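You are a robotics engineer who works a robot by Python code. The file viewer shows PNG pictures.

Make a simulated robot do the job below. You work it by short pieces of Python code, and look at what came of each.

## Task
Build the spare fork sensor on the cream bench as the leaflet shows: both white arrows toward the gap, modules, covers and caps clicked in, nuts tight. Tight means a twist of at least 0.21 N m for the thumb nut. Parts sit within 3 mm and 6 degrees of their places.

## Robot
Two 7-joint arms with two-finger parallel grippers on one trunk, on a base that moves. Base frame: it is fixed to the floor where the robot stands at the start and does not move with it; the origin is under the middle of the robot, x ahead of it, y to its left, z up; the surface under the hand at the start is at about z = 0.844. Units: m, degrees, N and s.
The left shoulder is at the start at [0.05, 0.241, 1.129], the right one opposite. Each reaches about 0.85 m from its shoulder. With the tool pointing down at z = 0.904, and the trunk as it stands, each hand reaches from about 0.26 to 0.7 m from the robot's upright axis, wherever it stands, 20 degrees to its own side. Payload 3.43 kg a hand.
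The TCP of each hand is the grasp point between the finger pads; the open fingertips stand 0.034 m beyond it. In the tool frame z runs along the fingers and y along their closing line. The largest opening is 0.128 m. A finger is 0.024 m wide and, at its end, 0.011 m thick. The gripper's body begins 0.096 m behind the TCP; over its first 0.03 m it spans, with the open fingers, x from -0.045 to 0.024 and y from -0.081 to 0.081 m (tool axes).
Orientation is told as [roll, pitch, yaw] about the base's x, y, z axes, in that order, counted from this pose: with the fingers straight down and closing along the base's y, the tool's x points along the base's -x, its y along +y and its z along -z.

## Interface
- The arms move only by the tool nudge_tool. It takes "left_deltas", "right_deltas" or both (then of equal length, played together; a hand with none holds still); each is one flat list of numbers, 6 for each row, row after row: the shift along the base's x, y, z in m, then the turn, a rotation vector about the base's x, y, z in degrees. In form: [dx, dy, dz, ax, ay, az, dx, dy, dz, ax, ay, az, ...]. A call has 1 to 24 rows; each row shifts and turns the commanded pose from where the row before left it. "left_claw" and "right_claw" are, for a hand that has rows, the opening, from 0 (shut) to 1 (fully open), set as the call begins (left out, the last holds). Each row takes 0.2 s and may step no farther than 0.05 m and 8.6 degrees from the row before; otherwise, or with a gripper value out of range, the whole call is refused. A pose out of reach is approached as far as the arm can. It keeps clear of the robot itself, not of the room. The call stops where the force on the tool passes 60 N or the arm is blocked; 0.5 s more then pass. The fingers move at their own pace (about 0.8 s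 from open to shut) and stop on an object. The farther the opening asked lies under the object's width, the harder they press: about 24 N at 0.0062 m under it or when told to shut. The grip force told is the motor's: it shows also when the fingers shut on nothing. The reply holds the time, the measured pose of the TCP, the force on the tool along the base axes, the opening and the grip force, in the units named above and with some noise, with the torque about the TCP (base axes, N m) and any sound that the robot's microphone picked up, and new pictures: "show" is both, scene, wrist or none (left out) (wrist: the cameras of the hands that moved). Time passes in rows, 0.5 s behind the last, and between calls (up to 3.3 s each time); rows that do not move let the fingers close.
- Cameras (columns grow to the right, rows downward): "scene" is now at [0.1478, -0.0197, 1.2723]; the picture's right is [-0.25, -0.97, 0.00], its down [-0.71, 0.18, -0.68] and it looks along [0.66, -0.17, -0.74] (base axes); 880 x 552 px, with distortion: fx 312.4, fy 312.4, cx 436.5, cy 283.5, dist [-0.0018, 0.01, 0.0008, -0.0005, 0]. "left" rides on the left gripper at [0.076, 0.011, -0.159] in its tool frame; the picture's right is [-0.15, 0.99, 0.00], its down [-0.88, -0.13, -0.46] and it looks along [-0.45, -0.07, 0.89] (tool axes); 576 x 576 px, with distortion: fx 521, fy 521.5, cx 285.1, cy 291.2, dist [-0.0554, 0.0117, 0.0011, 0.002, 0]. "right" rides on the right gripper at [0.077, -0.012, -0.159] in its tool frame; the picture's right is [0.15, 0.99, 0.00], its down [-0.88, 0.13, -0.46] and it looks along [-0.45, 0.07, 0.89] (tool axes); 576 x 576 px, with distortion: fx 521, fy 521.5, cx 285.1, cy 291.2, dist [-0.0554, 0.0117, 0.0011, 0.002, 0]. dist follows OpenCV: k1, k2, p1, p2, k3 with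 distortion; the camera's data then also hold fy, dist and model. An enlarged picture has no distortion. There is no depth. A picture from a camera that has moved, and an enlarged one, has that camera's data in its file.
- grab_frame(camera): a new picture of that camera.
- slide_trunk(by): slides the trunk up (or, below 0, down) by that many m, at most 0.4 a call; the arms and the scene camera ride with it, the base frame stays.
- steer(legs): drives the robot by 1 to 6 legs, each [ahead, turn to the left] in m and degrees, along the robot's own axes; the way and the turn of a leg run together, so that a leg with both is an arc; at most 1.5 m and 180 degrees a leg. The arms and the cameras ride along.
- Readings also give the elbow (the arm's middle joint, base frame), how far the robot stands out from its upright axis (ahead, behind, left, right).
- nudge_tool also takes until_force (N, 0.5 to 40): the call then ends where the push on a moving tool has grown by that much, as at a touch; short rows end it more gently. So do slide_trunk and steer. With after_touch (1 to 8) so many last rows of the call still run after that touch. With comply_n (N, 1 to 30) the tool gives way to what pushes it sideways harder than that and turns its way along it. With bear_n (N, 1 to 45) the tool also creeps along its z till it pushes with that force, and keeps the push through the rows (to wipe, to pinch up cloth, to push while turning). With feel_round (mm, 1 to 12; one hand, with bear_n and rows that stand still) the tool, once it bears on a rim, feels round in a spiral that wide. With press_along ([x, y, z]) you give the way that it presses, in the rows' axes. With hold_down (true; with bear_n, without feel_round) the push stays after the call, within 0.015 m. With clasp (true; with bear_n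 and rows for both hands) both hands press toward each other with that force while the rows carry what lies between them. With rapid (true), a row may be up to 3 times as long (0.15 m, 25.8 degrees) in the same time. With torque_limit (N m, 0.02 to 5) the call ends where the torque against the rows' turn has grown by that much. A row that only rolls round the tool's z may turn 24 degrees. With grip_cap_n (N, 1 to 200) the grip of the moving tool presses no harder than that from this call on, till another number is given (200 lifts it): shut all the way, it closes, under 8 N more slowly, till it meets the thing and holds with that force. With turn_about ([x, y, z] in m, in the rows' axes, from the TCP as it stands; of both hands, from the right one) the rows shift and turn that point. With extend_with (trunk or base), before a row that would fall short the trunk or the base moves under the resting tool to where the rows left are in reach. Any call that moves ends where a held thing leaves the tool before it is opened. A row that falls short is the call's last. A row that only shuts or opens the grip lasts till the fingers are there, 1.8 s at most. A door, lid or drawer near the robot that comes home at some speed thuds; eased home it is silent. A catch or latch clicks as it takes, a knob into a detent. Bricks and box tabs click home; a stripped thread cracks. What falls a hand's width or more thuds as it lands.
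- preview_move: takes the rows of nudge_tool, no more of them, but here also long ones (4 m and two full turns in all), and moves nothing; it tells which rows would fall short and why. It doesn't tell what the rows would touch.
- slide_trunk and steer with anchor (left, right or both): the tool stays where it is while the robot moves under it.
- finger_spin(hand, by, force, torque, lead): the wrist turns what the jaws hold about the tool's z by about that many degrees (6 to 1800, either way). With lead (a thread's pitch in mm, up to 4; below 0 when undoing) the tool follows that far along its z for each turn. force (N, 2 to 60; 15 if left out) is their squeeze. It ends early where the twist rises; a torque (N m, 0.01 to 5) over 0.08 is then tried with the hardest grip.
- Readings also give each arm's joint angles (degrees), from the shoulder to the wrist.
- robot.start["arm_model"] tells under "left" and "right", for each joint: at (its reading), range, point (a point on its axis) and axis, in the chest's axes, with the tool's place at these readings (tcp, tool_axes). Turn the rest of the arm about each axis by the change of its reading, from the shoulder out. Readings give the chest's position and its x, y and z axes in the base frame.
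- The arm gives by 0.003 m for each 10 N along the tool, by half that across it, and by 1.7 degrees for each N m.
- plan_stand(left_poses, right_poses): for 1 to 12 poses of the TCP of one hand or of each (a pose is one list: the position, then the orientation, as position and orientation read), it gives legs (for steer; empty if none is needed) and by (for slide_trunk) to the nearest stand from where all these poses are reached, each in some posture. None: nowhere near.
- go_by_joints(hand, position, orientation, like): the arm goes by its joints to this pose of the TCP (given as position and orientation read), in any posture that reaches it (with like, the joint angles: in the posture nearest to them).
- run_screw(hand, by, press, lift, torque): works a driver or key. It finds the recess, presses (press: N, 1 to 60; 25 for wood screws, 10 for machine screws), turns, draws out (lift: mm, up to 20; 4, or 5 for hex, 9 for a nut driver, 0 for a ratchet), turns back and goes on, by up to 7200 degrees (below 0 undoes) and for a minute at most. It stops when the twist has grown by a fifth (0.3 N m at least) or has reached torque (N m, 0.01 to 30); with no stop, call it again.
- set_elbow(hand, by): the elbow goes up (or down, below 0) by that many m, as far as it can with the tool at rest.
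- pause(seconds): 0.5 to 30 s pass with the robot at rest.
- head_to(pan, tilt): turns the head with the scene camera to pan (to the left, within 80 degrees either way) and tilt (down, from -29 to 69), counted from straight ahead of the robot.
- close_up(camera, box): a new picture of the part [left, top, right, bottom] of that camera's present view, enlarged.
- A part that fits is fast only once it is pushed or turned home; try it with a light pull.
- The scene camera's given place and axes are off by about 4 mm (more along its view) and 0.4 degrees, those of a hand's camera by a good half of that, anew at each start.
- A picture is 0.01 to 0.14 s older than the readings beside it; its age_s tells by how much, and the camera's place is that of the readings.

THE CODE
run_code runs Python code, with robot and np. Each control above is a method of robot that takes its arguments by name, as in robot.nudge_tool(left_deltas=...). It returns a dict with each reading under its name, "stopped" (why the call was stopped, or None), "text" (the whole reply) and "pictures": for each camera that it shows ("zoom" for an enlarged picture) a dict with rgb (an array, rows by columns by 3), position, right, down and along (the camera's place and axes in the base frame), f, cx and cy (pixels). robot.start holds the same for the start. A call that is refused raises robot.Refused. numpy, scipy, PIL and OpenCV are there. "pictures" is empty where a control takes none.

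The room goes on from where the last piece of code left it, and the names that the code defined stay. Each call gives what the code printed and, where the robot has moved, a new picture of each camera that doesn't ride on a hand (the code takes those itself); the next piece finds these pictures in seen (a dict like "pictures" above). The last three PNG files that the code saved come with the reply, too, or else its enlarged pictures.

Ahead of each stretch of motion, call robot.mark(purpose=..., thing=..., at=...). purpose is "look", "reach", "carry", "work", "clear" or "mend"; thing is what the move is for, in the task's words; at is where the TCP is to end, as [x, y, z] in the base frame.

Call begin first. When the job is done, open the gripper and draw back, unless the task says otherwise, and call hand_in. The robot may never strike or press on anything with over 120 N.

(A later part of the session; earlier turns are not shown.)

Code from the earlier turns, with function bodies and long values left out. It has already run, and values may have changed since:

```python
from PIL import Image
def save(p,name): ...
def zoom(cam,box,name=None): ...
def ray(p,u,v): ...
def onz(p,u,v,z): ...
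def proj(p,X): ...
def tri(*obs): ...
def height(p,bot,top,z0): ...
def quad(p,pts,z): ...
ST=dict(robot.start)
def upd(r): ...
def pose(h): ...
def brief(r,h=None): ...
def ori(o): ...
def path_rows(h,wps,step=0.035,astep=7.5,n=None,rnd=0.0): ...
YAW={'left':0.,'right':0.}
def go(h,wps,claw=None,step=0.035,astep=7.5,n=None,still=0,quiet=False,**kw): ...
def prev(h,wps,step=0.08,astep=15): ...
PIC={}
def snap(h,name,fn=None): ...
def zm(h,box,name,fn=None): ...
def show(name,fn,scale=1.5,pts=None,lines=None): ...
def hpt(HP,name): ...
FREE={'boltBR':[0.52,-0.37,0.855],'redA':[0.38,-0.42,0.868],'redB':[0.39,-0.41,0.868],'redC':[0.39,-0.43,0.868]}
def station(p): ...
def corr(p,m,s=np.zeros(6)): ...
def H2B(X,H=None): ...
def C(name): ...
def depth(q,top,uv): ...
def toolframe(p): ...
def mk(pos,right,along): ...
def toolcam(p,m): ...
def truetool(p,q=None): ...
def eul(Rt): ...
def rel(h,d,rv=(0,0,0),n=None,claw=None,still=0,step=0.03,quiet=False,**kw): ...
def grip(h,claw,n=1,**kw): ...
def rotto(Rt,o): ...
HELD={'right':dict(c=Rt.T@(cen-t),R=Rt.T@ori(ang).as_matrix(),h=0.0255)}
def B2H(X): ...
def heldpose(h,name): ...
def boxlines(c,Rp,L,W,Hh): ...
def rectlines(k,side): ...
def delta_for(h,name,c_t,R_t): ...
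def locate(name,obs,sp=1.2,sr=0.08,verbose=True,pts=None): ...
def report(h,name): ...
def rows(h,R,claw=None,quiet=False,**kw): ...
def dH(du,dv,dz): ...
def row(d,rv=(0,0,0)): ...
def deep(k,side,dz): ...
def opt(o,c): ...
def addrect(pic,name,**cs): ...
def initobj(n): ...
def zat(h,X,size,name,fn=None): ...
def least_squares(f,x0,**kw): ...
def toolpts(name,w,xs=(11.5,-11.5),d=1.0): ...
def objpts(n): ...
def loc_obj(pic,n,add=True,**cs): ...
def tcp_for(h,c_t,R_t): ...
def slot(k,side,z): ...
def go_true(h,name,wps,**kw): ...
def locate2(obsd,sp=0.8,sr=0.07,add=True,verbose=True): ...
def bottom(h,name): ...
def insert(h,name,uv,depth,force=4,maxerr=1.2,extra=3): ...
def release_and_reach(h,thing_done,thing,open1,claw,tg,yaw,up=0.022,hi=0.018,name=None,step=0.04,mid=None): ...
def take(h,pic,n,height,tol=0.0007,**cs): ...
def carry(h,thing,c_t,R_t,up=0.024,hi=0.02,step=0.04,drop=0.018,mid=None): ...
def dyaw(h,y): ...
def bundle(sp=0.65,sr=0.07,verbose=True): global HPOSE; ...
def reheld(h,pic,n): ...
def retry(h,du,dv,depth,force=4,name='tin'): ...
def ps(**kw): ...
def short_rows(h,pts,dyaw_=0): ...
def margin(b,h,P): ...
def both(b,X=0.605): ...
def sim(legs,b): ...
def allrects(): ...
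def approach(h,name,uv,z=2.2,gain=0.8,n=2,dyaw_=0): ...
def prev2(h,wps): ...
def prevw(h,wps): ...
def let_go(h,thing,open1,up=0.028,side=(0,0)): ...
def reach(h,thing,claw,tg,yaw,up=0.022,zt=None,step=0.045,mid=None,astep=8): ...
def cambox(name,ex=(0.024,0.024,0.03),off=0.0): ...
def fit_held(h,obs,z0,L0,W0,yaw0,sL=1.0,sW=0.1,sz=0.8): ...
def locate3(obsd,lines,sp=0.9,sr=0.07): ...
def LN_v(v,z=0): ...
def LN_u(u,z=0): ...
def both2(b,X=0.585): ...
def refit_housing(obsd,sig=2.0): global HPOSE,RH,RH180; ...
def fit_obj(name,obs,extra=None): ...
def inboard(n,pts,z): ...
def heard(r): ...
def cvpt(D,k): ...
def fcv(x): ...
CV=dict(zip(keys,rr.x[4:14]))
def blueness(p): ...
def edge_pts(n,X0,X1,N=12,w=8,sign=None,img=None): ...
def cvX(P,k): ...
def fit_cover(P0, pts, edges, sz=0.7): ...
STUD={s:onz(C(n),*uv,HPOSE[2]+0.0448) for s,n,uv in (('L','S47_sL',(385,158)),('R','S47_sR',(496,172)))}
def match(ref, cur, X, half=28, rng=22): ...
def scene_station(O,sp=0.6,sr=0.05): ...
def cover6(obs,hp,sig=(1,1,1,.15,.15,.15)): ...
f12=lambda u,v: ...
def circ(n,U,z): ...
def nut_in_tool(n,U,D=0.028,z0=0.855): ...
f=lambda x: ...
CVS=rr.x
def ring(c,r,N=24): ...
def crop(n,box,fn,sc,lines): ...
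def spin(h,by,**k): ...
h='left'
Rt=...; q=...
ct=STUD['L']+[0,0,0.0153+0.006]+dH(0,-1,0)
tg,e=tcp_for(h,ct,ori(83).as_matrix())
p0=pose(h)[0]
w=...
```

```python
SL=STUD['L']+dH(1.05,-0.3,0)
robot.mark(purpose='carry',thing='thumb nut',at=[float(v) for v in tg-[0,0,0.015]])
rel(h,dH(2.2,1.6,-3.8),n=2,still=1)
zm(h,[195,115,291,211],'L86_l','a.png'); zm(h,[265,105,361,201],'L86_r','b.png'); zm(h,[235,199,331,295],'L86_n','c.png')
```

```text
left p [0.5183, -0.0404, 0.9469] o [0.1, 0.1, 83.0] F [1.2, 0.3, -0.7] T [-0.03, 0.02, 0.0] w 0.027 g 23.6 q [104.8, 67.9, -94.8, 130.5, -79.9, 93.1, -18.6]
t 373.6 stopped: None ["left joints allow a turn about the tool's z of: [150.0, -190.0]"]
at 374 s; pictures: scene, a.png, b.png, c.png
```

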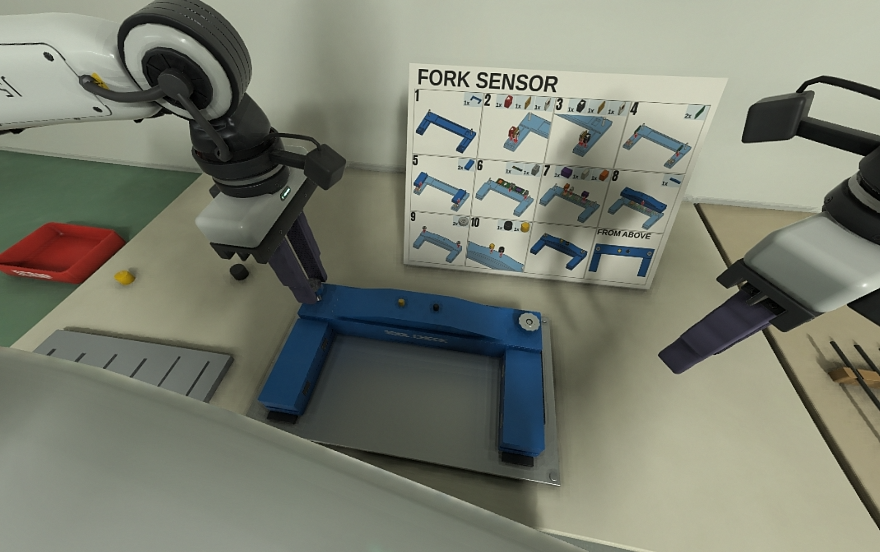

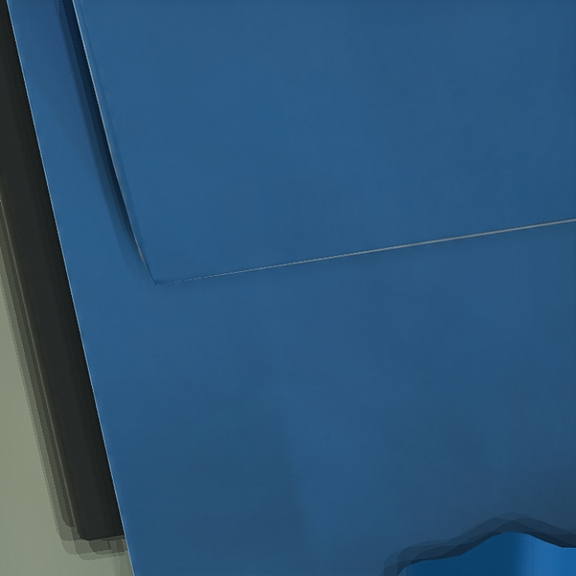

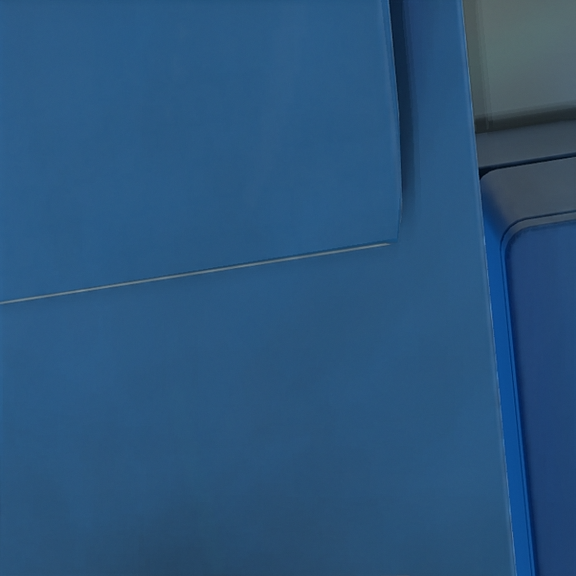

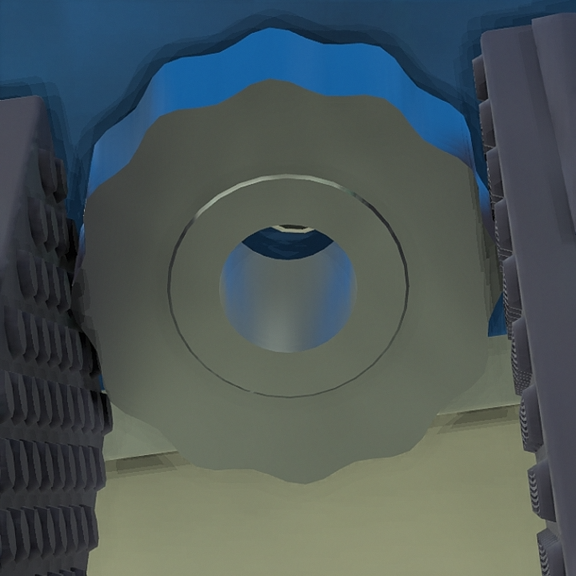

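```python
locate2({'L86_l':{'c_rb.f.r':(155,285)},'L86_r':{'c_rb.f.l':(399,242)}},sp=1.0,add=False)
b=bottom(h,'L86_n'); e=(B2H(SL)*1000-b); print(b.round(2),e.round(2))
crop('L86_n',(200,150,360,280),'a.png',5,ring(SL,0.0031)+ring(SL-[0,0,0.001],0.004))
if np.abs(e[:2]).max()<0.9:
    p0=toolframe(PIC['L86_n'])[0]
    r=rows(h,[row(dH(e[0]*0.7,e[1]*0.7,-0.8))]+[row(dH(0,0,-1.5))]*11,until_force=3); print(heard(r))
    p=zm(h,[235,199,331,295],'L87_n','b.png'); print(((toolframe(p)[0]-p0)*1000).round(2))
```

```text
station [ 1.16 -0.2  -0.47 -0.    0.01 -0.34] res px [-0.1 -2.9  0.1  2.7]
[ 59.21 149.13  46.82] [-0.39 -0.03 -2.02]
left p [0.5185, -0.0396, 0.943] o [0.0, 0.4, 83.0] F [-0.4, -3.0, -0.5] T [-0.09, 0.03, 0.0] w 0.027 g 24.2 q [104.2, 68.4, -94.9, 130.8, -80.5, 92.5, -18.9]
t 375.2 stopped: stopped in row 5 (left hand): the force on the tool changed by as much as was asked; the commanded pose now lies on the row's line, as far along as the tool got ["left joints allow a turn about the tool's z of: [150.0, -190.0]", "stopped in row 5 (left hand): the force on the tool changed by as much as was asked; the commanded pose now lies on the row's line, as far along as the tool got"]
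[]
[ 0.71 -0.5  -4.34]
at 375 s; pictures: scene, a.png, b.png
```

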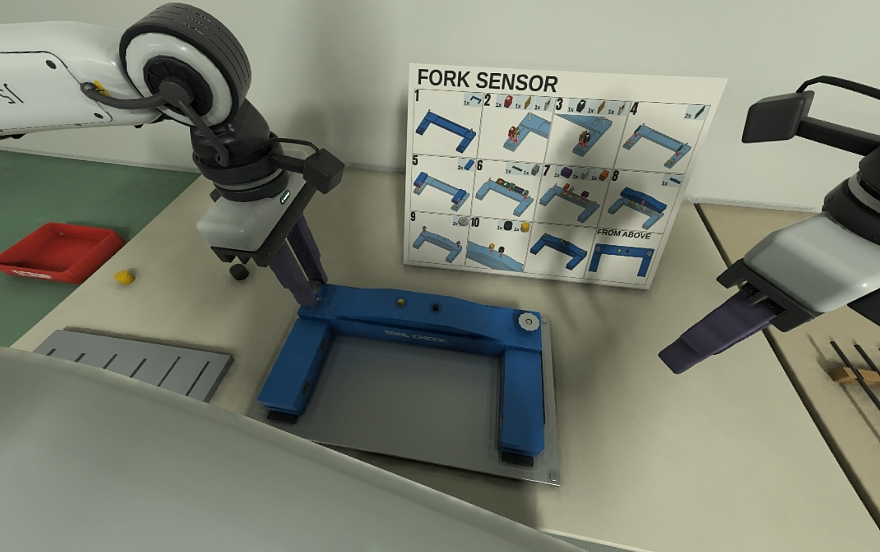

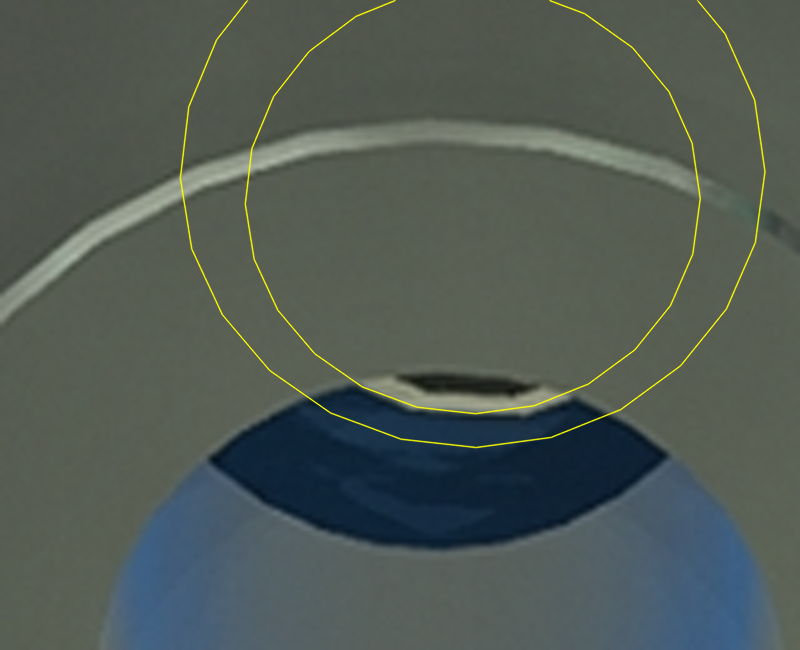

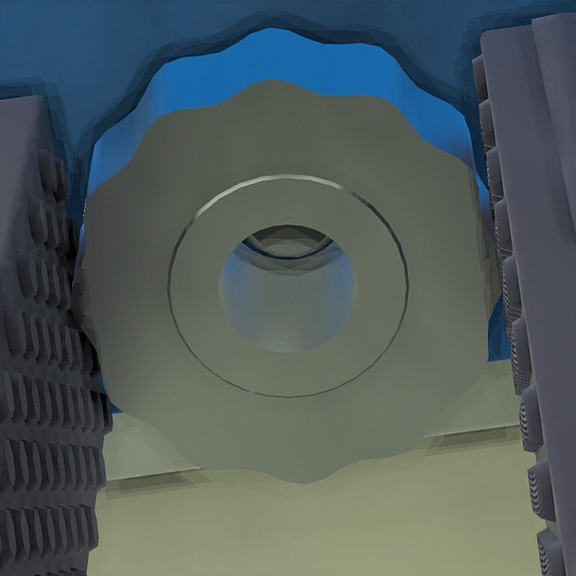

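```python
r=rows(h,[row([0,-0.0006,-0.0005])]+[row(dH(0,0,-1.5))]*8,until_force=4.5); print(heard(r))
p=zm(h,[235,199,331,295],'L88_n','a.png'); print(((toolframe(p)[0]-p0)*1000).round(2))
```

```text
left p [0.5187, -0.0404, 0.9372] o [0.2, -0.1, 83.1] F [-0.6, -0.1, -0.5] T [0.0, 0.02, -0.03] w 0.027 g 24.3 q [103.4, 67.9, -95.3, 130.8, -81.4, 92.3, -18.4]
t 377.1 stopped: stopped in row 7 (left hand): the force on the tool changed by as much as was asked; the commanded pose now lies on the row's line, as far along as the tool got ["left joints allow a turn about the tool's z of: [150.0, -190.0]", "stopped in row 7 (left hand): the force on the tool changed by as much as was asked; the commanded pose now lies on the row's line, as far along as the tool got"]
[]
[  1.73  -0.24 -10.24]
at 377 s; pictures: scene, a.png
```

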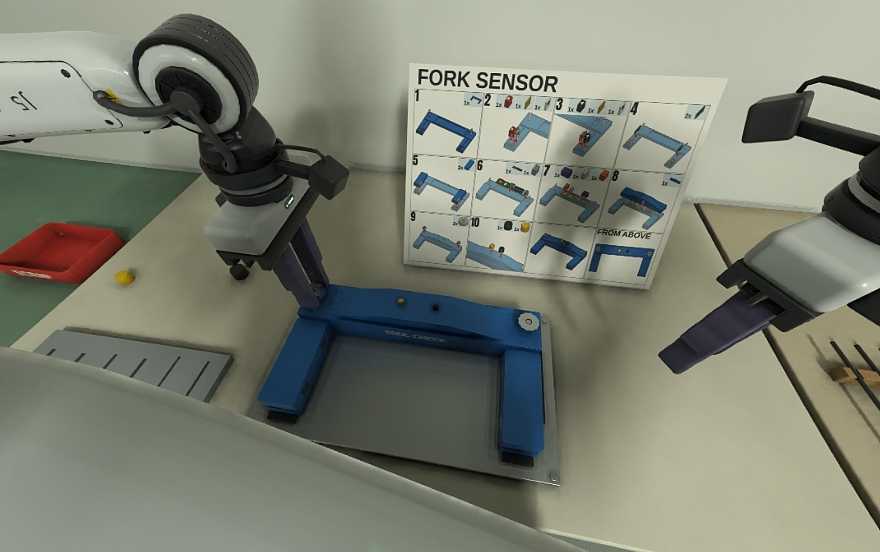

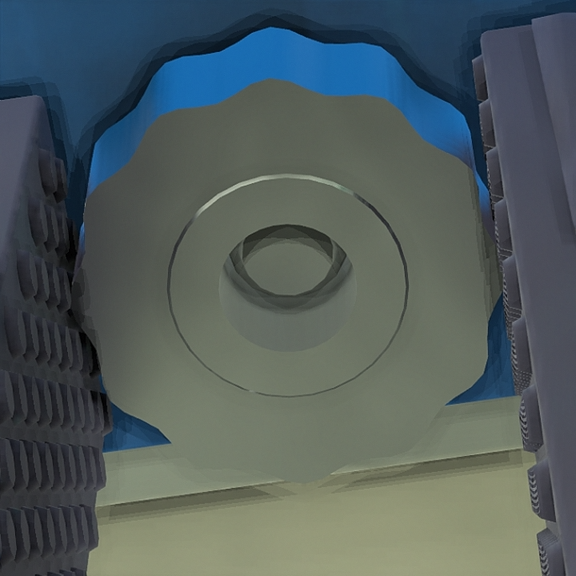

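```python
robot.mark(purpose='work',thing='thumb nut',at=[float(v) for v in pose(h)[0]-[0,0,0.0052]])
r=spin('left',1800,force=15,torque=0.30,lead=1.25)
snap(h,'L89','a.png'); zm(h,[235,199,331,295],'L89_n','b.png')
zat('scene',H2B(np.array([0.0579,0.140,0.035])),44,'S57_L','c.png')
```

```text
clock: 445.1
left_position: [0.5186, -0.0405, 0.9336]
left_orientation: [-0.4, 0.0, -47.8]
left_wrist_force: [-0.1, 0.3, 1.2]
left_mean force: [-0.13, -0.13, 0.15]
left_ft_torque: [-0.02, 0.01, -0.01]
left_width: 0.0425
left_finger_force: 0.0
left_joint angles: [59.2, 61.6, -46.0, 130.8, -90.0, 111.2, -148.3]
left_elbow: [0.4478, 0.2317, 1.0617]
fingers rolled: 1210.0
strokes: 8
at 445 s; pictures: scene, a.png, b.png, c.png
```

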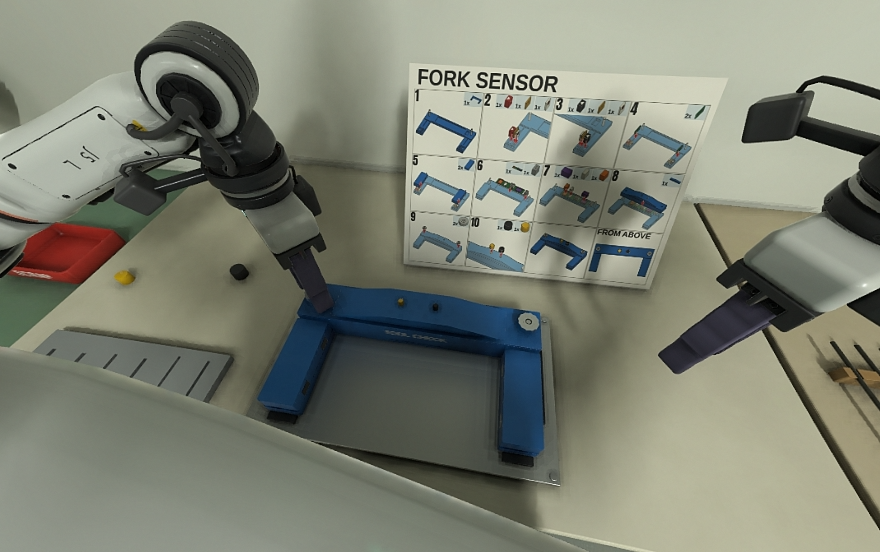

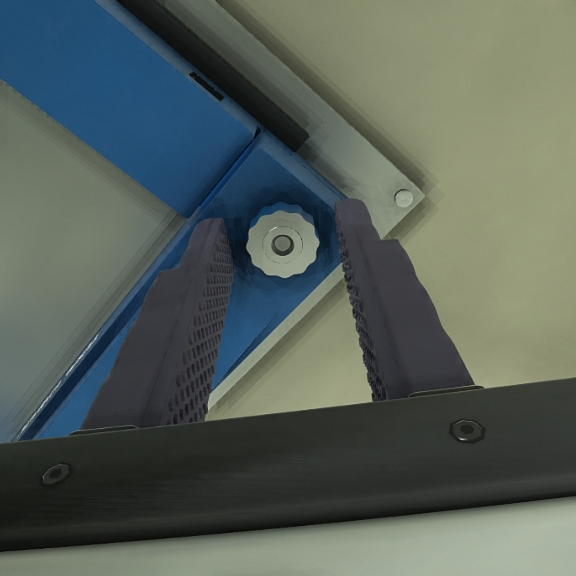

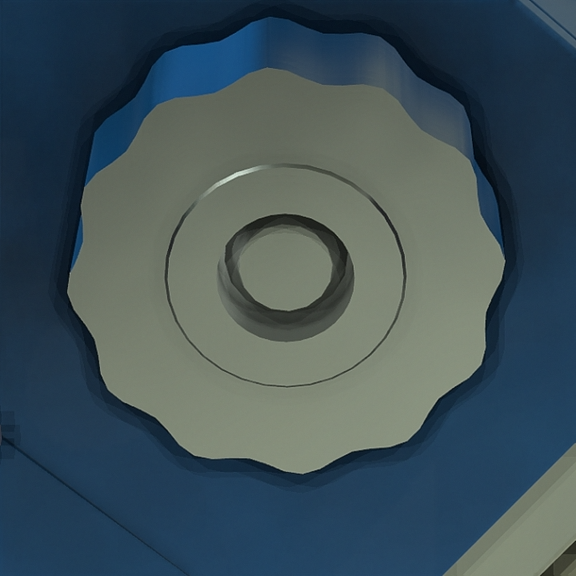

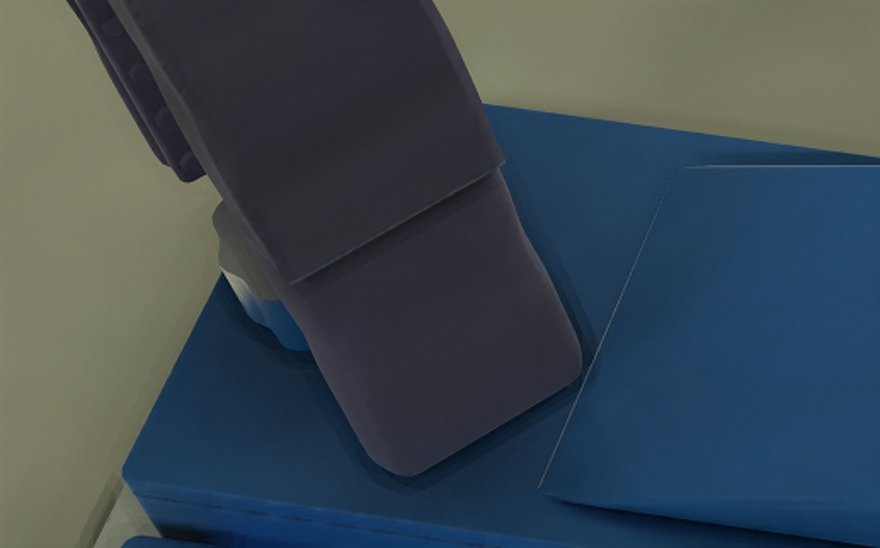

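```python
r=spin('left',720,force=15,torque=0.30,lead=1.25)
snap(h,'L90','a.png'); zm(h,[235,199,331,295],'L90_n','b.png')
zat('scene',H2B(np.array([0.0579,0.140,0.035])),44,'S58_L','c.png')
```

```text
clock: 478.8
left_position: [0.5187, -0.0393, 0.9329]
left_orientation: [0.0, 0.4, 48.9]
left_wrist_force: [-0.8, -1.3, 0.8]
left_mean force: [-0.22, 0.13, -0.12]
left_ft_torque: [0.0, -0.03, -0.02]
left_width: 0.0424
left_finger_force: 0.0
left_joint angles: [57.2, 60.8, -43.9, 130.9, -90.8, 112.4, -51.7]
left_elbow: [0.4486, 0.2286, 1.0526]
fingers rolled: 245.0
strokes: 4
stopped: the twist at the wrist rose to the torque asked for
at 479 s; pictures: scene, a.png, b.png, c.png
```

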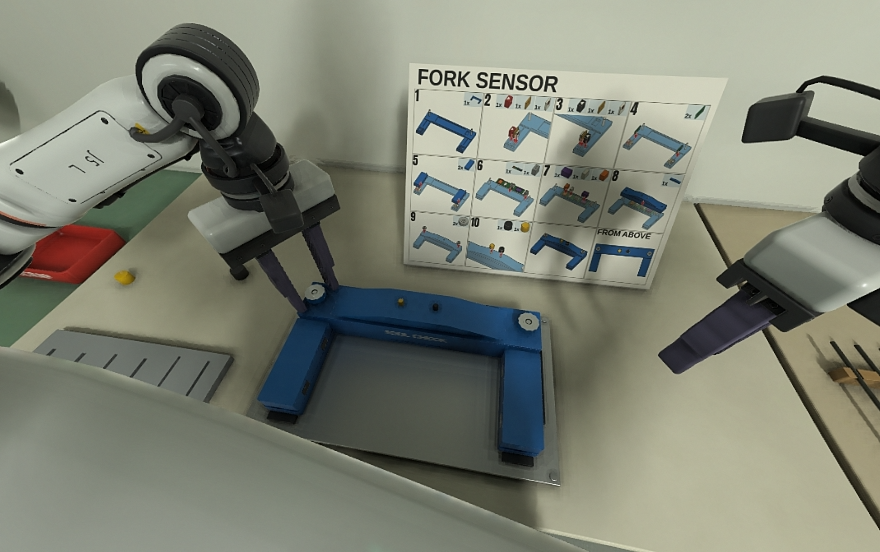

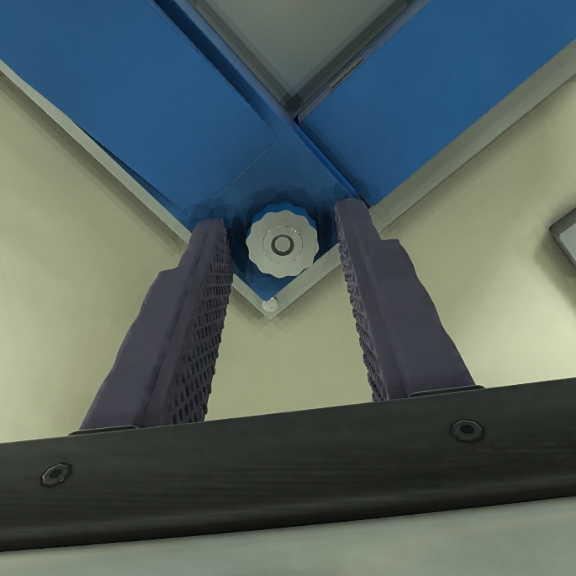

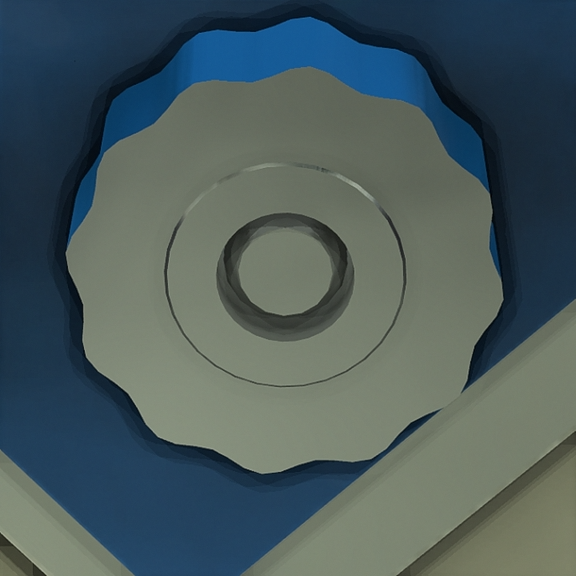

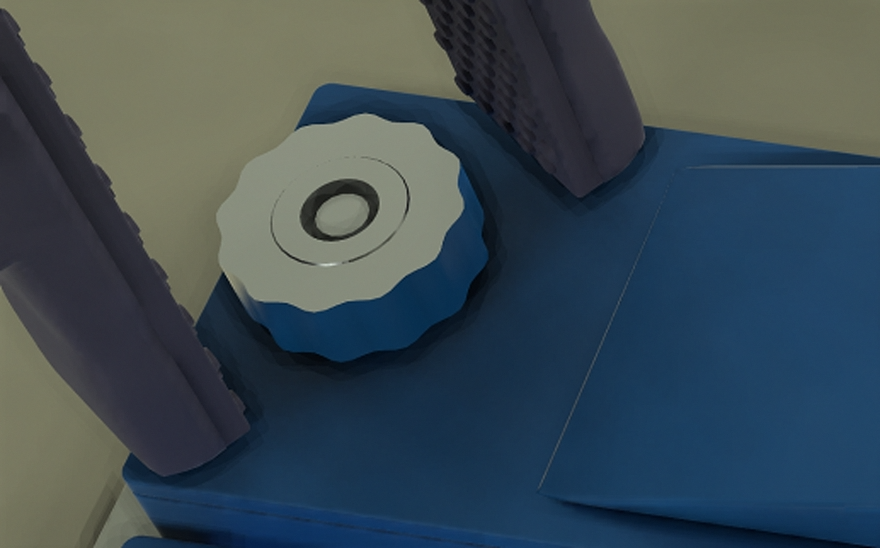

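```python
YAW['left']=48.9
for n,U,z in (('L32_capK',[(152,300),(270,194),(399,325),(283,441)],0.856),('L32_capY',[(207,305),(325,185),(410,265),(290,399)],0.856)):
    c,r,_=circ(n,U,z); print(n,c.round(4),round(2000*r,2))
p0=pose(h)[0]
robot.mark(purpose='clear',thing='thumb nut',at=[float(v) for v in p0+[0,0,0.022]])
rows(h,[row([0,0,0.010]),row([0,0,0.012])],quiet=True)
snap(h,'L91')
tg=np.r_[FREE['capK'][:2],0.884]
robot.mark(purpose='reach',thing='black cap',at=[float(v) for v in tg])
w=[([0.535,0.0,0.962],52),([0.588,0.11,0.928],62),(tg+[0,0,0.018],64),(tg,64)]
go_true(h,'L91',w,claw=0.31,step=0.042,still=1)
print(ST['left_elbow'])
snap(h,'L92','a.png'); zm(h,[225,180,345,300],'L92_z','b.png')
```

```text
L32_capK [0.5983 0.1291 0.856 ] 23.24
L32_capY [0.5781 0.3149 0.856 ] 18.94
left p [0.5966, 0.1318, 0.884] o [0.1, -0.2, 63.7] F [-0.3, 0.2, -0.5] T [0.04, 0.0, 0.04] w 0.0397 g 0.1 q [56.4, 87.4, -57.2, 111.1, -91.9, 89.9, -77.2]
t 481.4 stopped: None ["left joints allow a turn about the tool's z of: [90.0, -250.0]"]
[0.3515, 0.3064, 1.1214]
at 481 s; pictures: scene, a.png, b.png
```

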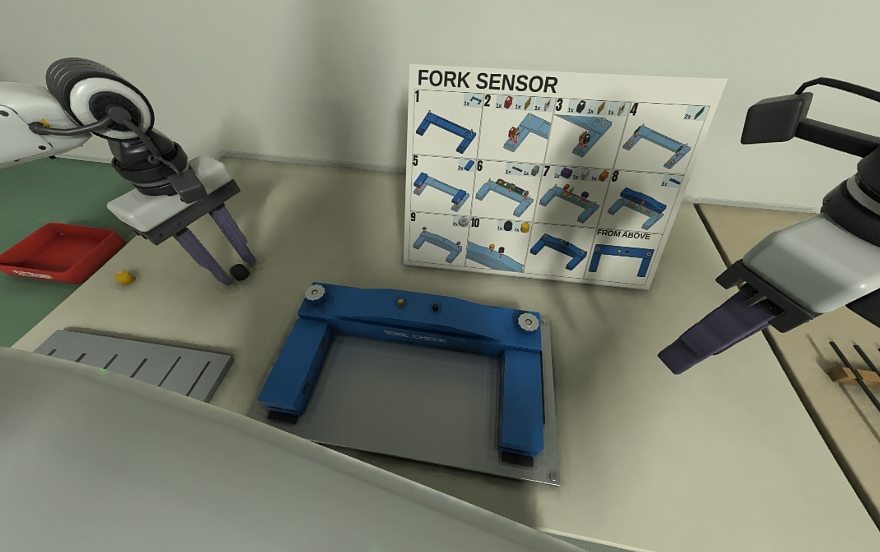

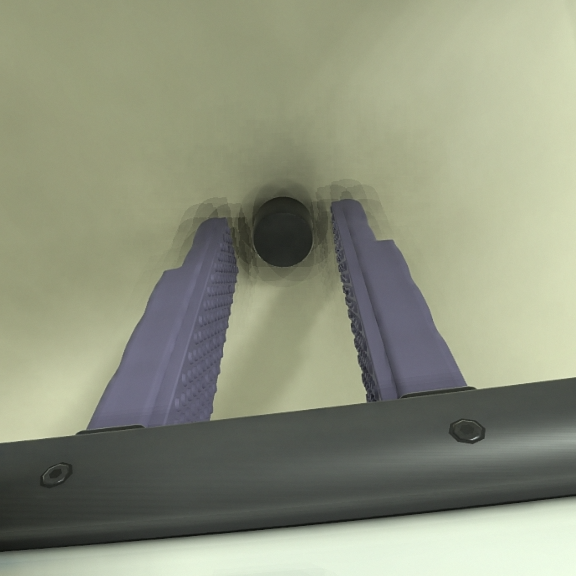

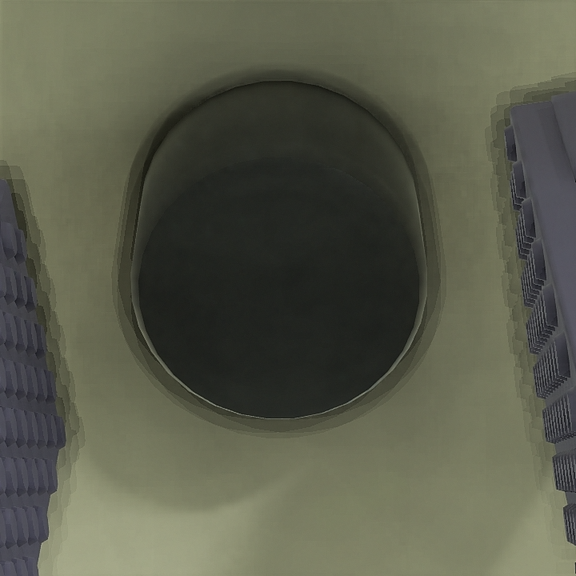

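```python
def fit_cap(n,top,bot,zb=0.8397,H0=0.016):
    p=C(n)
    def f(x):
        return np.r_[[np.linalg.norm(onz(p,*u,zb+x[2]/1000)[:2]*1000-x[:2])-x[3] for u in top],[np.linalg.norm(onz(p,*u,zb)[:2]*1000-x[:2])-x[4] for u in bot]]
    c,r,_=circ(n,top,zb+H0); rr=least_squares(f,np.r_[c[:2]*1000,H0*1000,r*1000,r*1000]); x=rr.x
    t,Rt=truetool(PIC[n]); q=Rt.T@(np.r_[x[:2]/1000,zb+x[2]/1000]-t)
    print('cap',x.round(2),'res',rr.fun.round(2),'top in tool',(q*1000).round(2),'tool',t,eul(Rt).round(2)); return x,q,Rt
im=PIC['L92_z']['rgb'].astype(float); Image.fromarray(np.clip(im*3.2,0,255).astype(np.uint8)).resize((1152,1152)).save('a.png')
x,q,Rt=fit_cap('L92_z',[(139,290),(280,161),(421,290),(280,418),(180,381),(380,381)],[(280,81),(175,131),(385,131),(220,95),(340,95)])
show(C('L92_z'),'b.png',1.5,lines=ring(np.r_[x[:2]/1000,0.8397+x[2]/1000],x[3]/1000,48)+ring(np.r_[x[:2]/1000,0.8397],x[4]/1000,48))
```

```text
cap [595.05 129.09  19.34  11.11  11.29] res [ 0.1  -0.11  0.1  -0.15  0.03  0.03  0.01  0.    0.   -0.01 -0.01] top in tool [ 1.6   0.34 26.17] tool [0.5961 0.1303 0.8852] [ 0.05 -0.09 63.94]
at 481 s; pictures: a.png, b.png
```

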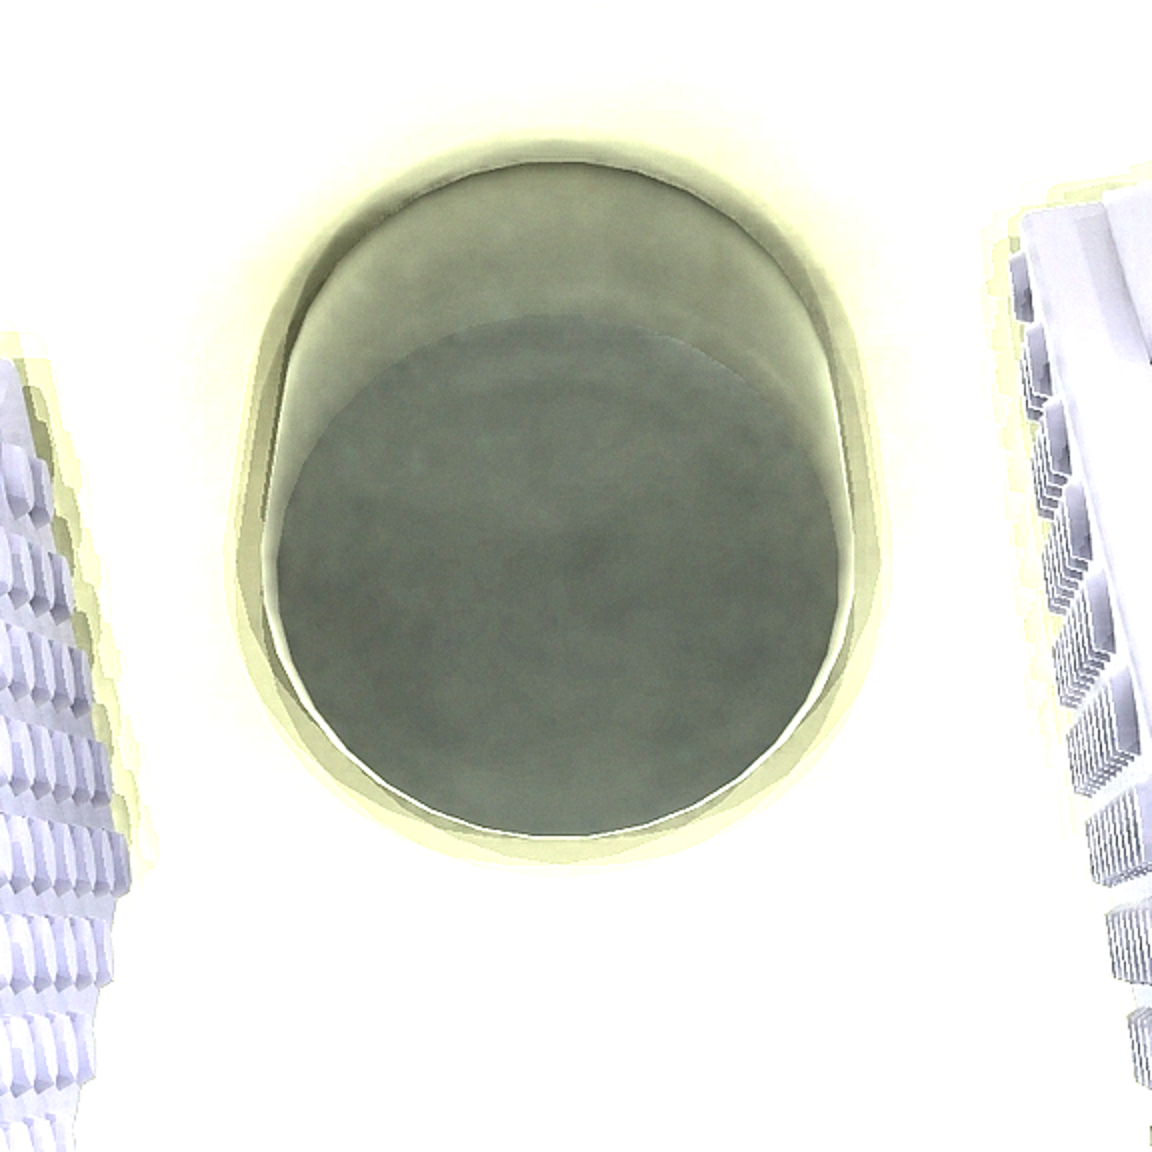

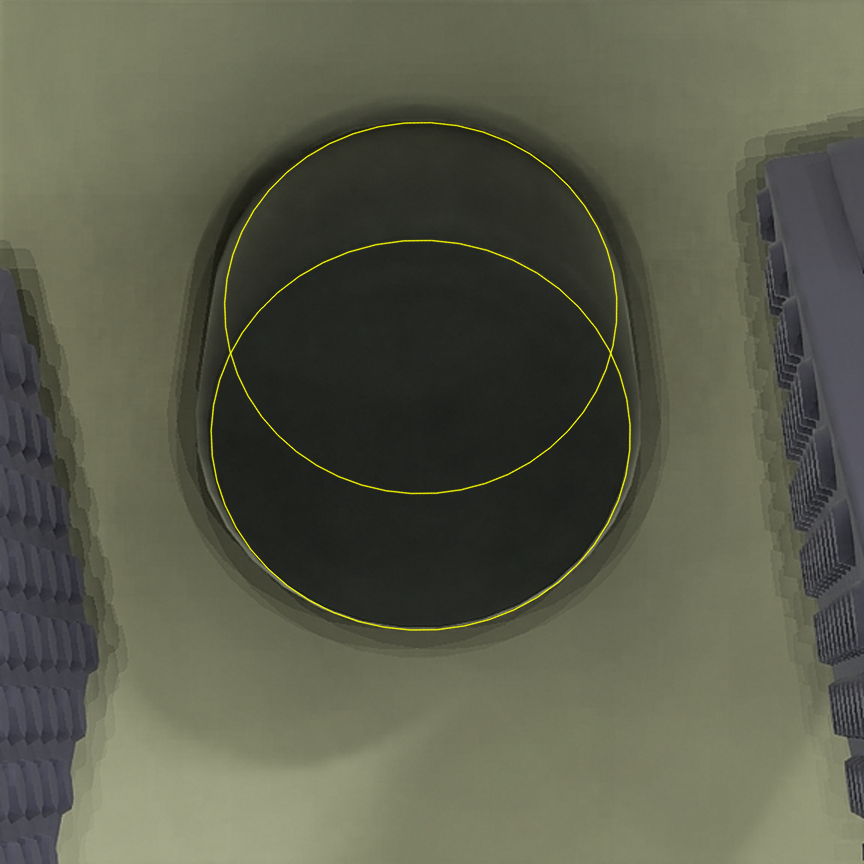

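```python
hv=lambda L:[(u/2-0.25,v/2-0.25) for u,v in L]
TOPK=hv([(278,560),(560,315),(840,560),(560,835),(700,350),(340,745),(780,742)]); BOTK=hv([(560,161),(400,208),(310,305),(720,208),(810,305),(288,365),(830,365)])
x,q,Rt=fit_cap('L92_z',TOPK,BOTK)
# height from the scene enlargement: silhouettes of top and bottom rims
p=C('S52_capK')
for H in (0.016,0.017,0.018):
    ct,rt,_=circ('S52_capK',[(335,290),(372,222),(482,184),(545,205),(395,341),(345,322)],0.8397+H); cb,rb,_=circ('S52_capK',[(637,338),(612,397),(552,432),(480,445),(432,432)],0.8397); print(H,((ct-cb)*1000).round(2),round(rt*1000,2),round(rb*1000,2))
```

```text
cap [595.47 129.59  17.4   11.3   12.05] res [ 0.   -0.02 -0.01 -0.16 -0.01  0.12  0.08 -0.03 -0.02  0.02  0.02  0.07 -0.02 -0.04] top in tool [ 0.97  0.19 28.11] tool [0.5961 0.1303 0.8852] [ 0.05 -0.09 63.94]
0.016 [ 1.64  2.05 16.  ] 11.39 11.73
0.017 [ 0.84  1.19 17.  ] 11.36 11.73
0.018 [ 0.03  0.33 18.  ] 11.34 11.73
at 481 s; pictures: none, as the robot has not moved
```

```python
d=Rt@np.array([q[0]*0.8,q[1],q[2]-0.0238])
robot.mark(purpose='reach',thing='black cap',at=[float(v) for v in pose(h)[0]+d])
rel(h,d,n=2,still=0,claw=0.24,quiet=True)
grip(h,0)
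zm(h,[225,180,345,300],'L93_z')
def bright(n,fn,g=3.2): Image.fromarray(np.clip(PIC[n]['rgb'].astype(float)*g,0,255).astype(np.uint8)).resize((1152,1152),Image.BICUBIC).save(fn)
bright('L93_z','a.png')
zat('scene',H2B(np.array([0.0579,0,0.05])),46,'S59_M','b.png')
```

```text
left p [0.597, 0.13, 0.8791] o [0.1, -0.2, 63.7] F [0.5, 0.0, 0.4] T [-0.02, 0.0, -0.03] w 0.023 g 23.7 q [55.8, 87.3, -57.6, 111.4, -92.3, 89.1, -76.8]
t 483.0 stopped: None ["left joints allow a turn about the tool's z of: [90.0, -240.0]"]
at 483 s; pictures: scene, a.png, b.png
```

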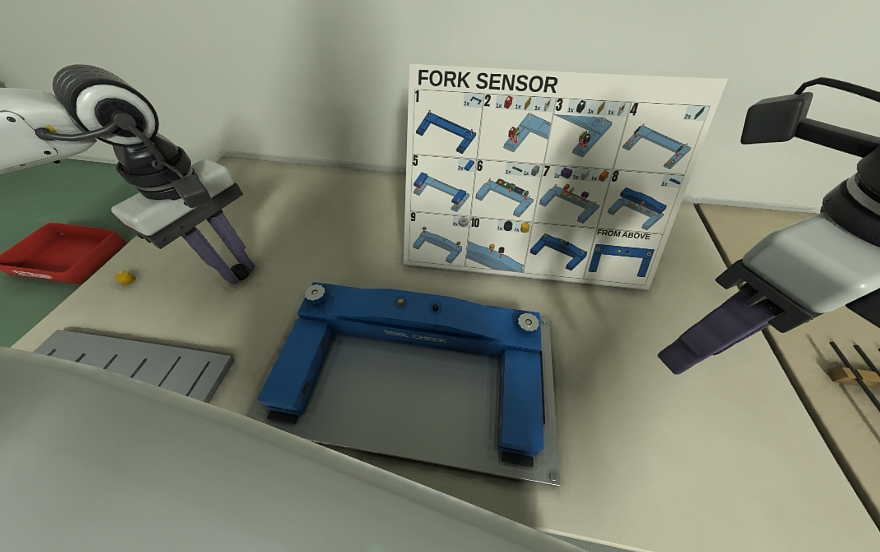

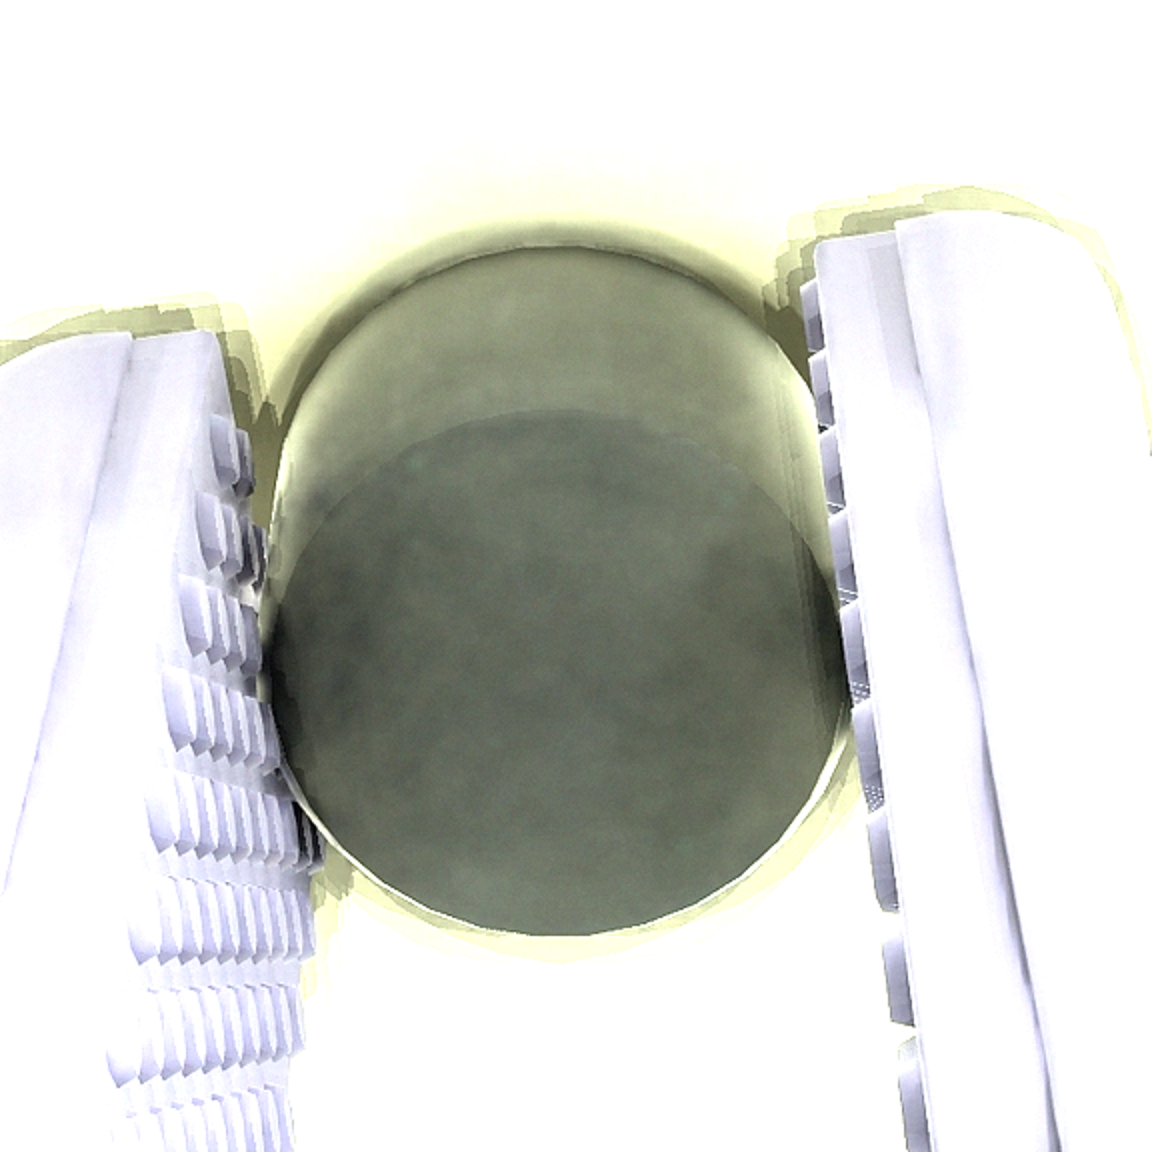

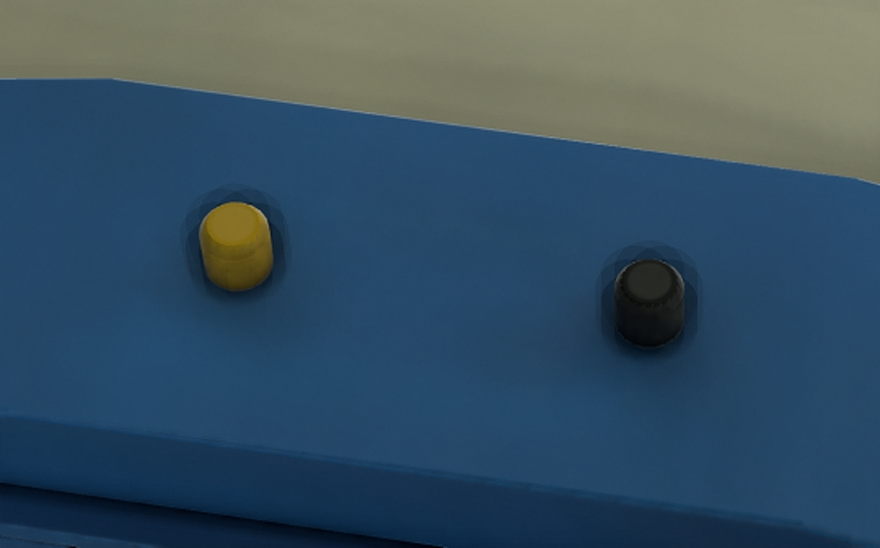

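```python
x,q,Rt=fit_cap('L93_z',hv([(560,409),(272,660),(560,936),(846,680),(400,456),(760,850),(340,850),(720,462)]),hv([(560,246),(400,296),(300,405),(720,294),(810,400)]))
HELD[h]=dict(c=q,R=Rt.T@ori(63.8).as_matrix(),h=x[2]/1000)
FREE['pK']=FREE['c_post.n']-dH(0.4,0,0); FREE['pY']=FREE['pK']+ori(CVS[3]).apply([2*CV['ap']/1000,0,0])
ct=FREE['pK']+[0,0,x[2]/1000+0.007]; tg,e=tcp_for(h,ct,ori(83).as_matrix()); print(tg,e)
snap(h,'_tmp'); p0=pose(h)[0]
robot.mark(purpose='carry',thing='black cap',at=[float(v) for v in tg-[0,0,0.015]])
w=[(p0+[0,0,0.025],None),([0.585,0.09,0.95],[0,0,66]),([0.545,-0.05,0.98],[0,0,75]),(tg+[0.005,0.02,0.016],list(e)),(tg+[0,0,0.006],list(e)),(tg,list(e))]
print(prevw(h,w))
go_true(h,'_tmp',w,still=1,step=0.042)
snap(h,'L94','a.png'); print(proj(C('L94'),FREE['pY']))
zat(h,FREE['pY'],96,'L94_y','b.png'); zat('scene',H2B(np.array([0.0579,-0.012,0.06])),46,'S60_M','c.png')
```

```text
cap [596.58 130.78  17.75  11.24  11.85] res [ 0.09 -0.02 -0.01  0.18 -0.07 -0.23  0.16 -0.1   0.04 -0.15  0.02  0.09 -0.01] top in tool [-1.04 -0.22 22.99] tool [0.5959 0.1299 0.8804] [ 0.03 -0.25 63.87]
[ 0.4958 -0.2142  0.9646] [ 0.0282 -0.2535 83.0709]
every row is in reach
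left p [0.4982, -0.2133, 0.9612] o [0.1, 0.2, 82.7] F [0.0, 0.5, -0.4] T [-0.03, 0.03, 0.01] w 0.023 g 24.1 q [93.5, 31.4, -80.6, 116.9, -82.1, 98.5, 4.7]
t 485.9 stopped: None ["left joints allow a turn about the tool's z of: [170.0, -170.0]"]
[[303.6752 326.404 ]]
at 486 s; pictures: scene, a.png, b.png, c.png
```

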